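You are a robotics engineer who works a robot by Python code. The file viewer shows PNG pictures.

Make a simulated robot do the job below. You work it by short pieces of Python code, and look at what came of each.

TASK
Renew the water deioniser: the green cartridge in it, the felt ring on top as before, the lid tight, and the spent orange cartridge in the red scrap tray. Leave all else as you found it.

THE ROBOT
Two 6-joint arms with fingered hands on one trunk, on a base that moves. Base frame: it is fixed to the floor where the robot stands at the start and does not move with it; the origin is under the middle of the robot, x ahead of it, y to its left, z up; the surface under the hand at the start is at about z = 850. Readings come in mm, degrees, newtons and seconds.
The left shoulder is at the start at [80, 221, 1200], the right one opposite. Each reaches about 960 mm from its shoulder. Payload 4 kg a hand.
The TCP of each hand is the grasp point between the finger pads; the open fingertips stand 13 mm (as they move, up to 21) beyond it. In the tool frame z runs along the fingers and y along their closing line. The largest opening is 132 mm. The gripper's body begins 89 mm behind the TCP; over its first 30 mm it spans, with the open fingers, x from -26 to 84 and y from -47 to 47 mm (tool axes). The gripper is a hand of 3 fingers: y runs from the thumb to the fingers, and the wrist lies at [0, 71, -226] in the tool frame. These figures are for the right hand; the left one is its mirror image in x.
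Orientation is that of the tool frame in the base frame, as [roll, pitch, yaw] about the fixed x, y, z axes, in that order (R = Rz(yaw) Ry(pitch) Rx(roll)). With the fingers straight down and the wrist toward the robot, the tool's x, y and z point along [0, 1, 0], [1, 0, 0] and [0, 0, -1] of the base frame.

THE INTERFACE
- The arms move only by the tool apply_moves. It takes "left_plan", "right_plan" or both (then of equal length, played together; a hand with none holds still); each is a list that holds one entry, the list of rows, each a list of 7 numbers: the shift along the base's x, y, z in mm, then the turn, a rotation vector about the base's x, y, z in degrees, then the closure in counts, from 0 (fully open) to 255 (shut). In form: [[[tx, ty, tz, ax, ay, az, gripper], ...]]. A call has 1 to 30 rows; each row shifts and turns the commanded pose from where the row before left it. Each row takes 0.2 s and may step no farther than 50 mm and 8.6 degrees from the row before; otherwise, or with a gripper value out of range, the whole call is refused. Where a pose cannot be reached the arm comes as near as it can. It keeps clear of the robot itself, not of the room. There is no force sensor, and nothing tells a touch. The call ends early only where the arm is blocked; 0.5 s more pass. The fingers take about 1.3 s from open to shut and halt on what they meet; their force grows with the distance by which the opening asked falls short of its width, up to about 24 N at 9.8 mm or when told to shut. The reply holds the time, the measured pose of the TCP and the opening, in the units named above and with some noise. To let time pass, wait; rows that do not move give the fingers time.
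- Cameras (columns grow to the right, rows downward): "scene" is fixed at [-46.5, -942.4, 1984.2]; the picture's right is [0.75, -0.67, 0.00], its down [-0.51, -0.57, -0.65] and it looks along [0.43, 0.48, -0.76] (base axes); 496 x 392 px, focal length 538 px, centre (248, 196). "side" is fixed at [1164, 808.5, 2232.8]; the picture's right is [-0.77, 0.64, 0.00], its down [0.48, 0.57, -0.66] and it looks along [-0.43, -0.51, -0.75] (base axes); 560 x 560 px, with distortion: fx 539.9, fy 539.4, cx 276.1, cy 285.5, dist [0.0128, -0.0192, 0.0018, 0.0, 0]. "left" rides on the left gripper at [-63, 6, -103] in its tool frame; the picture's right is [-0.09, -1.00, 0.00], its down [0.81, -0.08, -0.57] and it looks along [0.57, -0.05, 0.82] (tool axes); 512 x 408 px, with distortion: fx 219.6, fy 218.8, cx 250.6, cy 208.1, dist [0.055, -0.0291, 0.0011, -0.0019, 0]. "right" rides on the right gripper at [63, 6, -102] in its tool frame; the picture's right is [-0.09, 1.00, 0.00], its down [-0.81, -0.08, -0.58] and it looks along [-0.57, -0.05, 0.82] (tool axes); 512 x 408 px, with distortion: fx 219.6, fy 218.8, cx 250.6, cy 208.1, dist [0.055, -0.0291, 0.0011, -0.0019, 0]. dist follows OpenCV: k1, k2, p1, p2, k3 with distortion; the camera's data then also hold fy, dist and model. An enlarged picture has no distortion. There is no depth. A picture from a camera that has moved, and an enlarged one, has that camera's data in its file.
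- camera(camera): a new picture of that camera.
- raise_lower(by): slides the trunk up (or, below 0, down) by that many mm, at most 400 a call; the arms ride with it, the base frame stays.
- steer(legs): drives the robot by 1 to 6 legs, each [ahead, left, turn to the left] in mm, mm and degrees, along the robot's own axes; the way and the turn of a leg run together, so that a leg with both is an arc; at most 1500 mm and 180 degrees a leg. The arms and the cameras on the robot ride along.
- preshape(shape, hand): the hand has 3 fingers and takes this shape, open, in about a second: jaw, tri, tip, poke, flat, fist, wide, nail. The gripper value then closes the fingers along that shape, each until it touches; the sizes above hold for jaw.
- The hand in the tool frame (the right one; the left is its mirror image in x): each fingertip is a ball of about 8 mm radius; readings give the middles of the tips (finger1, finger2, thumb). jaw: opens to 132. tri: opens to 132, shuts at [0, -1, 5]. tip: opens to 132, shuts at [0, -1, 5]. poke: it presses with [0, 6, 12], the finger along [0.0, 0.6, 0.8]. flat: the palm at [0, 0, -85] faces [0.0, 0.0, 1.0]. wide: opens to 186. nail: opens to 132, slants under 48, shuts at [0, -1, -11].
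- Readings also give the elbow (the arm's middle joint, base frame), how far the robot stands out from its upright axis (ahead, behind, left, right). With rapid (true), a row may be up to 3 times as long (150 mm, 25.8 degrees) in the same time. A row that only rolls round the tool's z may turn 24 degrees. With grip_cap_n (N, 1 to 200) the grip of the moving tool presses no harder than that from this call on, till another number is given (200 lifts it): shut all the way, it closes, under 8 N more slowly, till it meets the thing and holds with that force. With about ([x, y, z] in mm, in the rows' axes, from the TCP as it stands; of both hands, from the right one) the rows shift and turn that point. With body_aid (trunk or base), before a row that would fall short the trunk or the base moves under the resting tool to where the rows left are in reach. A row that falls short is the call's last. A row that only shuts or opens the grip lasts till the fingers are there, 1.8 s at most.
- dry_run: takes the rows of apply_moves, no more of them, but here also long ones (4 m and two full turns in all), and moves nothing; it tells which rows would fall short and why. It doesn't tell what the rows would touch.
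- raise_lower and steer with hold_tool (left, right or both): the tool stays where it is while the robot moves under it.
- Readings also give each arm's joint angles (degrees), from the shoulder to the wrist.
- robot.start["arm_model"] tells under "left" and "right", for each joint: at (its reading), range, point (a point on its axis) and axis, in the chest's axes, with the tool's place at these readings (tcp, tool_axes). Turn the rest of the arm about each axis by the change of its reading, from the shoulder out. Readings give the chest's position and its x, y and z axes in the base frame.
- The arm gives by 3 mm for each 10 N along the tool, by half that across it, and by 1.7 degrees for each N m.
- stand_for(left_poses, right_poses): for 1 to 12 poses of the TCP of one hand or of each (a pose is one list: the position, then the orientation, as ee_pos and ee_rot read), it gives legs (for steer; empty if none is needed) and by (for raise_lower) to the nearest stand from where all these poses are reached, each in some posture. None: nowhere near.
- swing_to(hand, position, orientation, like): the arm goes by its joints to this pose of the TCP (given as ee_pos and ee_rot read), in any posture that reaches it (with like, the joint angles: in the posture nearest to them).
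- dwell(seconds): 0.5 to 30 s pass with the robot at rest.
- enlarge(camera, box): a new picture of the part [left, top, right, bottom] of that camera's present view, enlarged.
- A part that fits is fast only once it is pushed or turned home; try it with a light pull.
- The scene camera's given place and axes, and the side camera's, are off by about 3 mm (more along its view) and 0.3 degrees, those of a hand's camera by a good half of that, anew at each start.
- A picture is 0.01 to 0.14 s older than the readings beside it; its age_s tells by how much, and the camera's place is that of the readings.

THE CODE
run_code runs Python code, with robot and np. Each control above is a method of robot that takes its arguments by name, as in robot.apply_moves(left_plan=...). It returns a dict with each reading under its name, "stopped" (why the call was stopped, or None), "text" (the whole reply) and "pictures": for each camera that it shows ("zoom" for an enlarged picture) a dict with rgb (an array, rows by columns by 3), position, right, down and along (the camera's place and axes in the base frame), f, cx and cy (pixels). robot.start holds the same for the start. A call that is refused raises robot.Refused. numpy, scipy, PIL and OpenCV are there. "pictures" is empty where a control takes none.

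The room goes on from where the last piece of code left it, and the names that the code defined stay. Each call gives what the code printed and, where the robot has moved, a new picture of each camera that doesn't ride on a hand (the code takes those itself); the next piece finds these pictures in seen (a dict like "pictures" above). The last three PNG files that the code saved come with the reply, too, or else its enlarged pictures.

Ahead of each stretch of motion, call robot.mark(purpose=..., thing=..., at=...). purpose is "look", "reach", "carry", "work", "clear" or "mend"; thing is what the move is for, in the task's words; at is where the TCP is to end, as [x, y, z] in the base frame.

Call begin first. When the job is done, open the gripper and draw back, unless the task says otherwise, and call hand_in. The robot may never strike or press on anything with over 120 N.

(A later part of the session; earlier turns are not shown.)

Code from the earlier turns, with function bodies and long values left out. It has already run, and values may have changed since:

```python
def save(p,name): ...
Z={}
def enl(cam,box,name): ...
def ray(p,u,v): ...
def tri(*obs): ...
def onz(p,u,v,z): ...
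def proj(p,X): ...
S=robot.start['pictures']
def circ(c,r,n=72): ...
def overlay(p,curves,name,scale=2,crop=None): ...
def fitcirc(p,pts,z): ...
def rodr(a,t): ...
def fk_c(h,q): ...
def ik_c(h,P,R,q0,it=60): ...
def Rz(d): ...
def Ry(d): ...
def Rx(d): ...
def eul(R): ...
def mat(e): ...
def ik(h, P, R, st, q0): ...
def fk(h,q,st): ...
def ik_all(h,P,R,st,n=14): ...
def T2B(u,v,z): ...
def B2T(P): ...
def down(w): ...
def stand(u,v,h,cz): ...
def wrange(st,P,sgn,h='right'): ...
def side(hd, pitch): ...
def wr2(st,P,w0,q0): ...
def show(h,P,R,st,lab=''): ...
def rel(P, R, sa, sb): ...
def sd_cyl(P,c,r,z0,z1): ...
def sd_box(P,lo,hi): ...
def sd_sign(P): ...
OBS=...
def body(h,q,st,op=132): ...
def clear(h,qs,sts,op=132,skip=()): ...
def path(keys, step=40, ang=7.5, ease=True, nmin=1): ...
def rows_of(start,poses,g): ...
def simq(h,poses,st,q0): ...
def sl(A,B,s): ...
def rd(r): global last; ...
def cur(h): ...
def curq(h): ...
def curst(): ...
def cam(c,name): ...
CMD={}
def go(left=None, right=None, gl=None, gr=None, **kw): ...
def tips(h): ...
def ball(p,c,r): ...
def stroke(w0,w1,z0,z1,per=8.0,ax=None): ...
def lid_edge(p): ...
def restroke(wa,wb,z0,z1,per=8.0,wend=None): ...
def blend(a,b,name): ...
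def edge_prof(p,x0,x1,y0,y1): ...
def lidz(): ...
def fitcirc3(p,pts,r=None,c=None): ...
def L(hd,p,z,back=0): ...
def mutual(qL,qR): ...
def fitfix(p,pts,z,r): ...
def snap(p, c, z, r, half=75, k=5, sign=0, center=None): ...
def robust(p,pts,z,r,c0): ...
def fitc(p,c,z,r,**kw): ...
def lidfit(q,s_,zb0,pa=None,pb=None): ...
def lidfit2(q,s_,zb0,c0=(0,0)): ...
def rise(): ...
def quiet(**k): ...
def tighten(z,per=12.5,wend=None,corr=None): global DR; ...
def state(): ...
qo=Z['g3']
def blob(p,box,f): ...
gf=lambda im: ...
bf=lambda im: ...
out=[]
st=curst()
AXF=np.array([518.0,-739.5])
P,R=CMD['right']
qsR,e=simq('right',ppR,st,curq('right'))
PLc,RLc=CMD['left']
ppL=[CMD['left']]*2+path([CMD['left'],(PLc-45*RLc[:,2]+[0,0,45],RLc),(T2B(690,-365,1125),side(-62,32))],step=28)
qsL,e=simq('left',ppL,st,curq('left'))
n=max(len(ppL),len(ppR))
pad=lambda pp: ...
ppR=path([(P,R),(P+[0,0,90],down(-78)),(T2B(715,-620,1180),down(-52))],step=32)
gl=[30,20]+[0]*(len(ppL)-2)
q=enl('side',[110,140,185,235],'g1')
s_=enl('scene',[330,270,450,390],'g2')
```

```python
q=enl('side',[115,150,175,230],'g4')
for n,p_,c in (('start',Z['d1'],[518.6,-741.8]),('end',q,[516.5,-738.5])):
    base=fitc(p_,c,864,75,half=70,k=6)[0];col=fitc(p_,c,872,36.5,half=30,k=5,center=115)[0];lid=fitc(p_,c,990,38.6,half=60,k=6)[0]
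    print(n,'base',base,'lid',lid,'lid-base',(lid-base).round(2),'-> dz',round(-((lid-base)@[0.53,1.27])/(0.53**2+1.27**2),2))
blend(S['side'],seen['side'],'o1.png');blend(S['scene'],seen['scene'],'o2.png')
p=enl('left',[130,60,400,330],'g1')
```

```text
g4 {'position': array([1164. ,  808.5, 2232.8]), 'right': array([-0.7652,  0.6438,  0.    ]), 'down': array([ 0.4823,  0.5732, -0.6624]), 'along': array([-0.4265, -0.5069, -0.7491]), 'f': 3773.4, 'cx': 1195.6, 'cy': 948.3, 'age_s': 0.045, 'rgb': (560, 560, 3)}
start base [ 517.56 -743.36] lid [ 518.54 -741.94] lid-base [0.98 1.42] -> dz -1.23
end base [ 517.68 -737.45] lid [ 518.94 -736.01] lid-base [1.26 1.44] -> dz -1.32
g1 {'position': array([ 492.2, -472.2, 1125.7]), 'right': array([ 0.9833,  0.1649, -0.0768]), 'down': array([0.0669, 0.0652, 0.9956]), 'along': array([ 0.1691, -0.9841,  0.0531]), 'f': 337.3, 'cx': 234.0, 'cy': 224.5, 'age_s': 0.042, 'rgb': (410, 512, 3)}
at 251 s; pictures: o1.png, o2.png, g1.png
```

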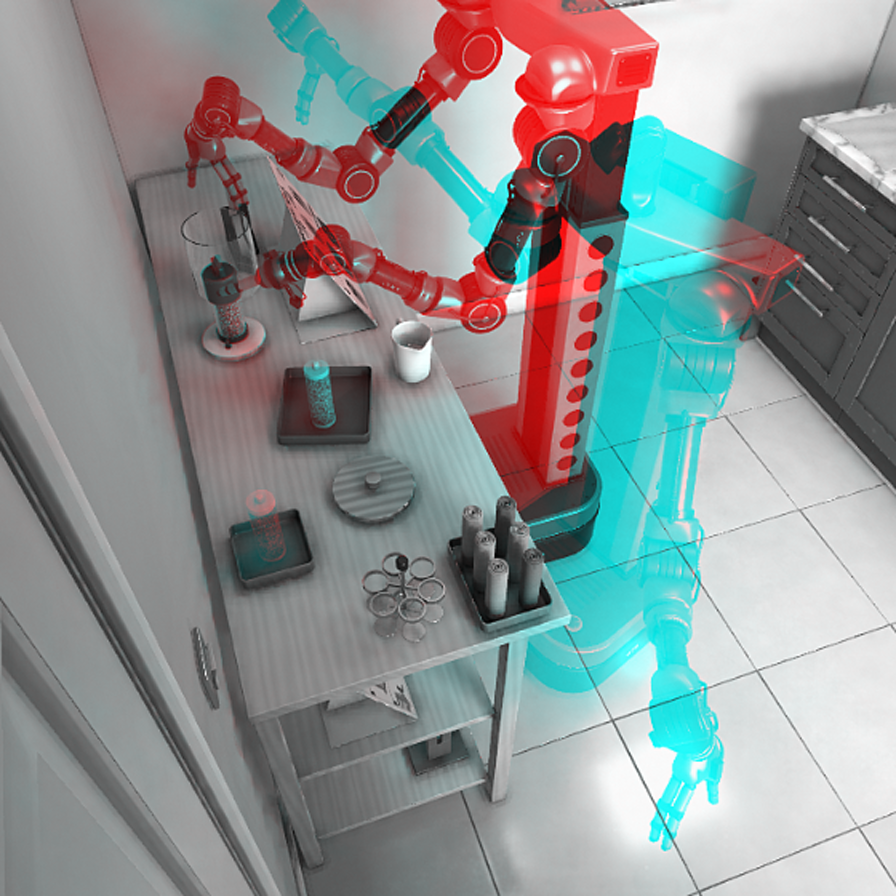

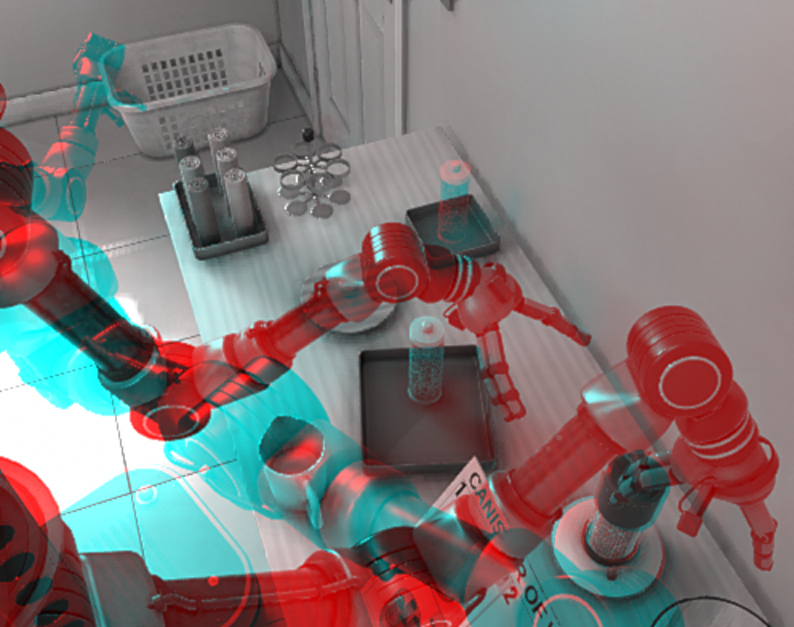

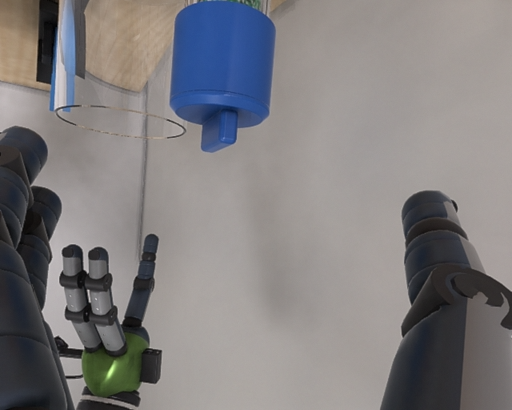

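Request:
hand_in()

```text
Handed in.
```

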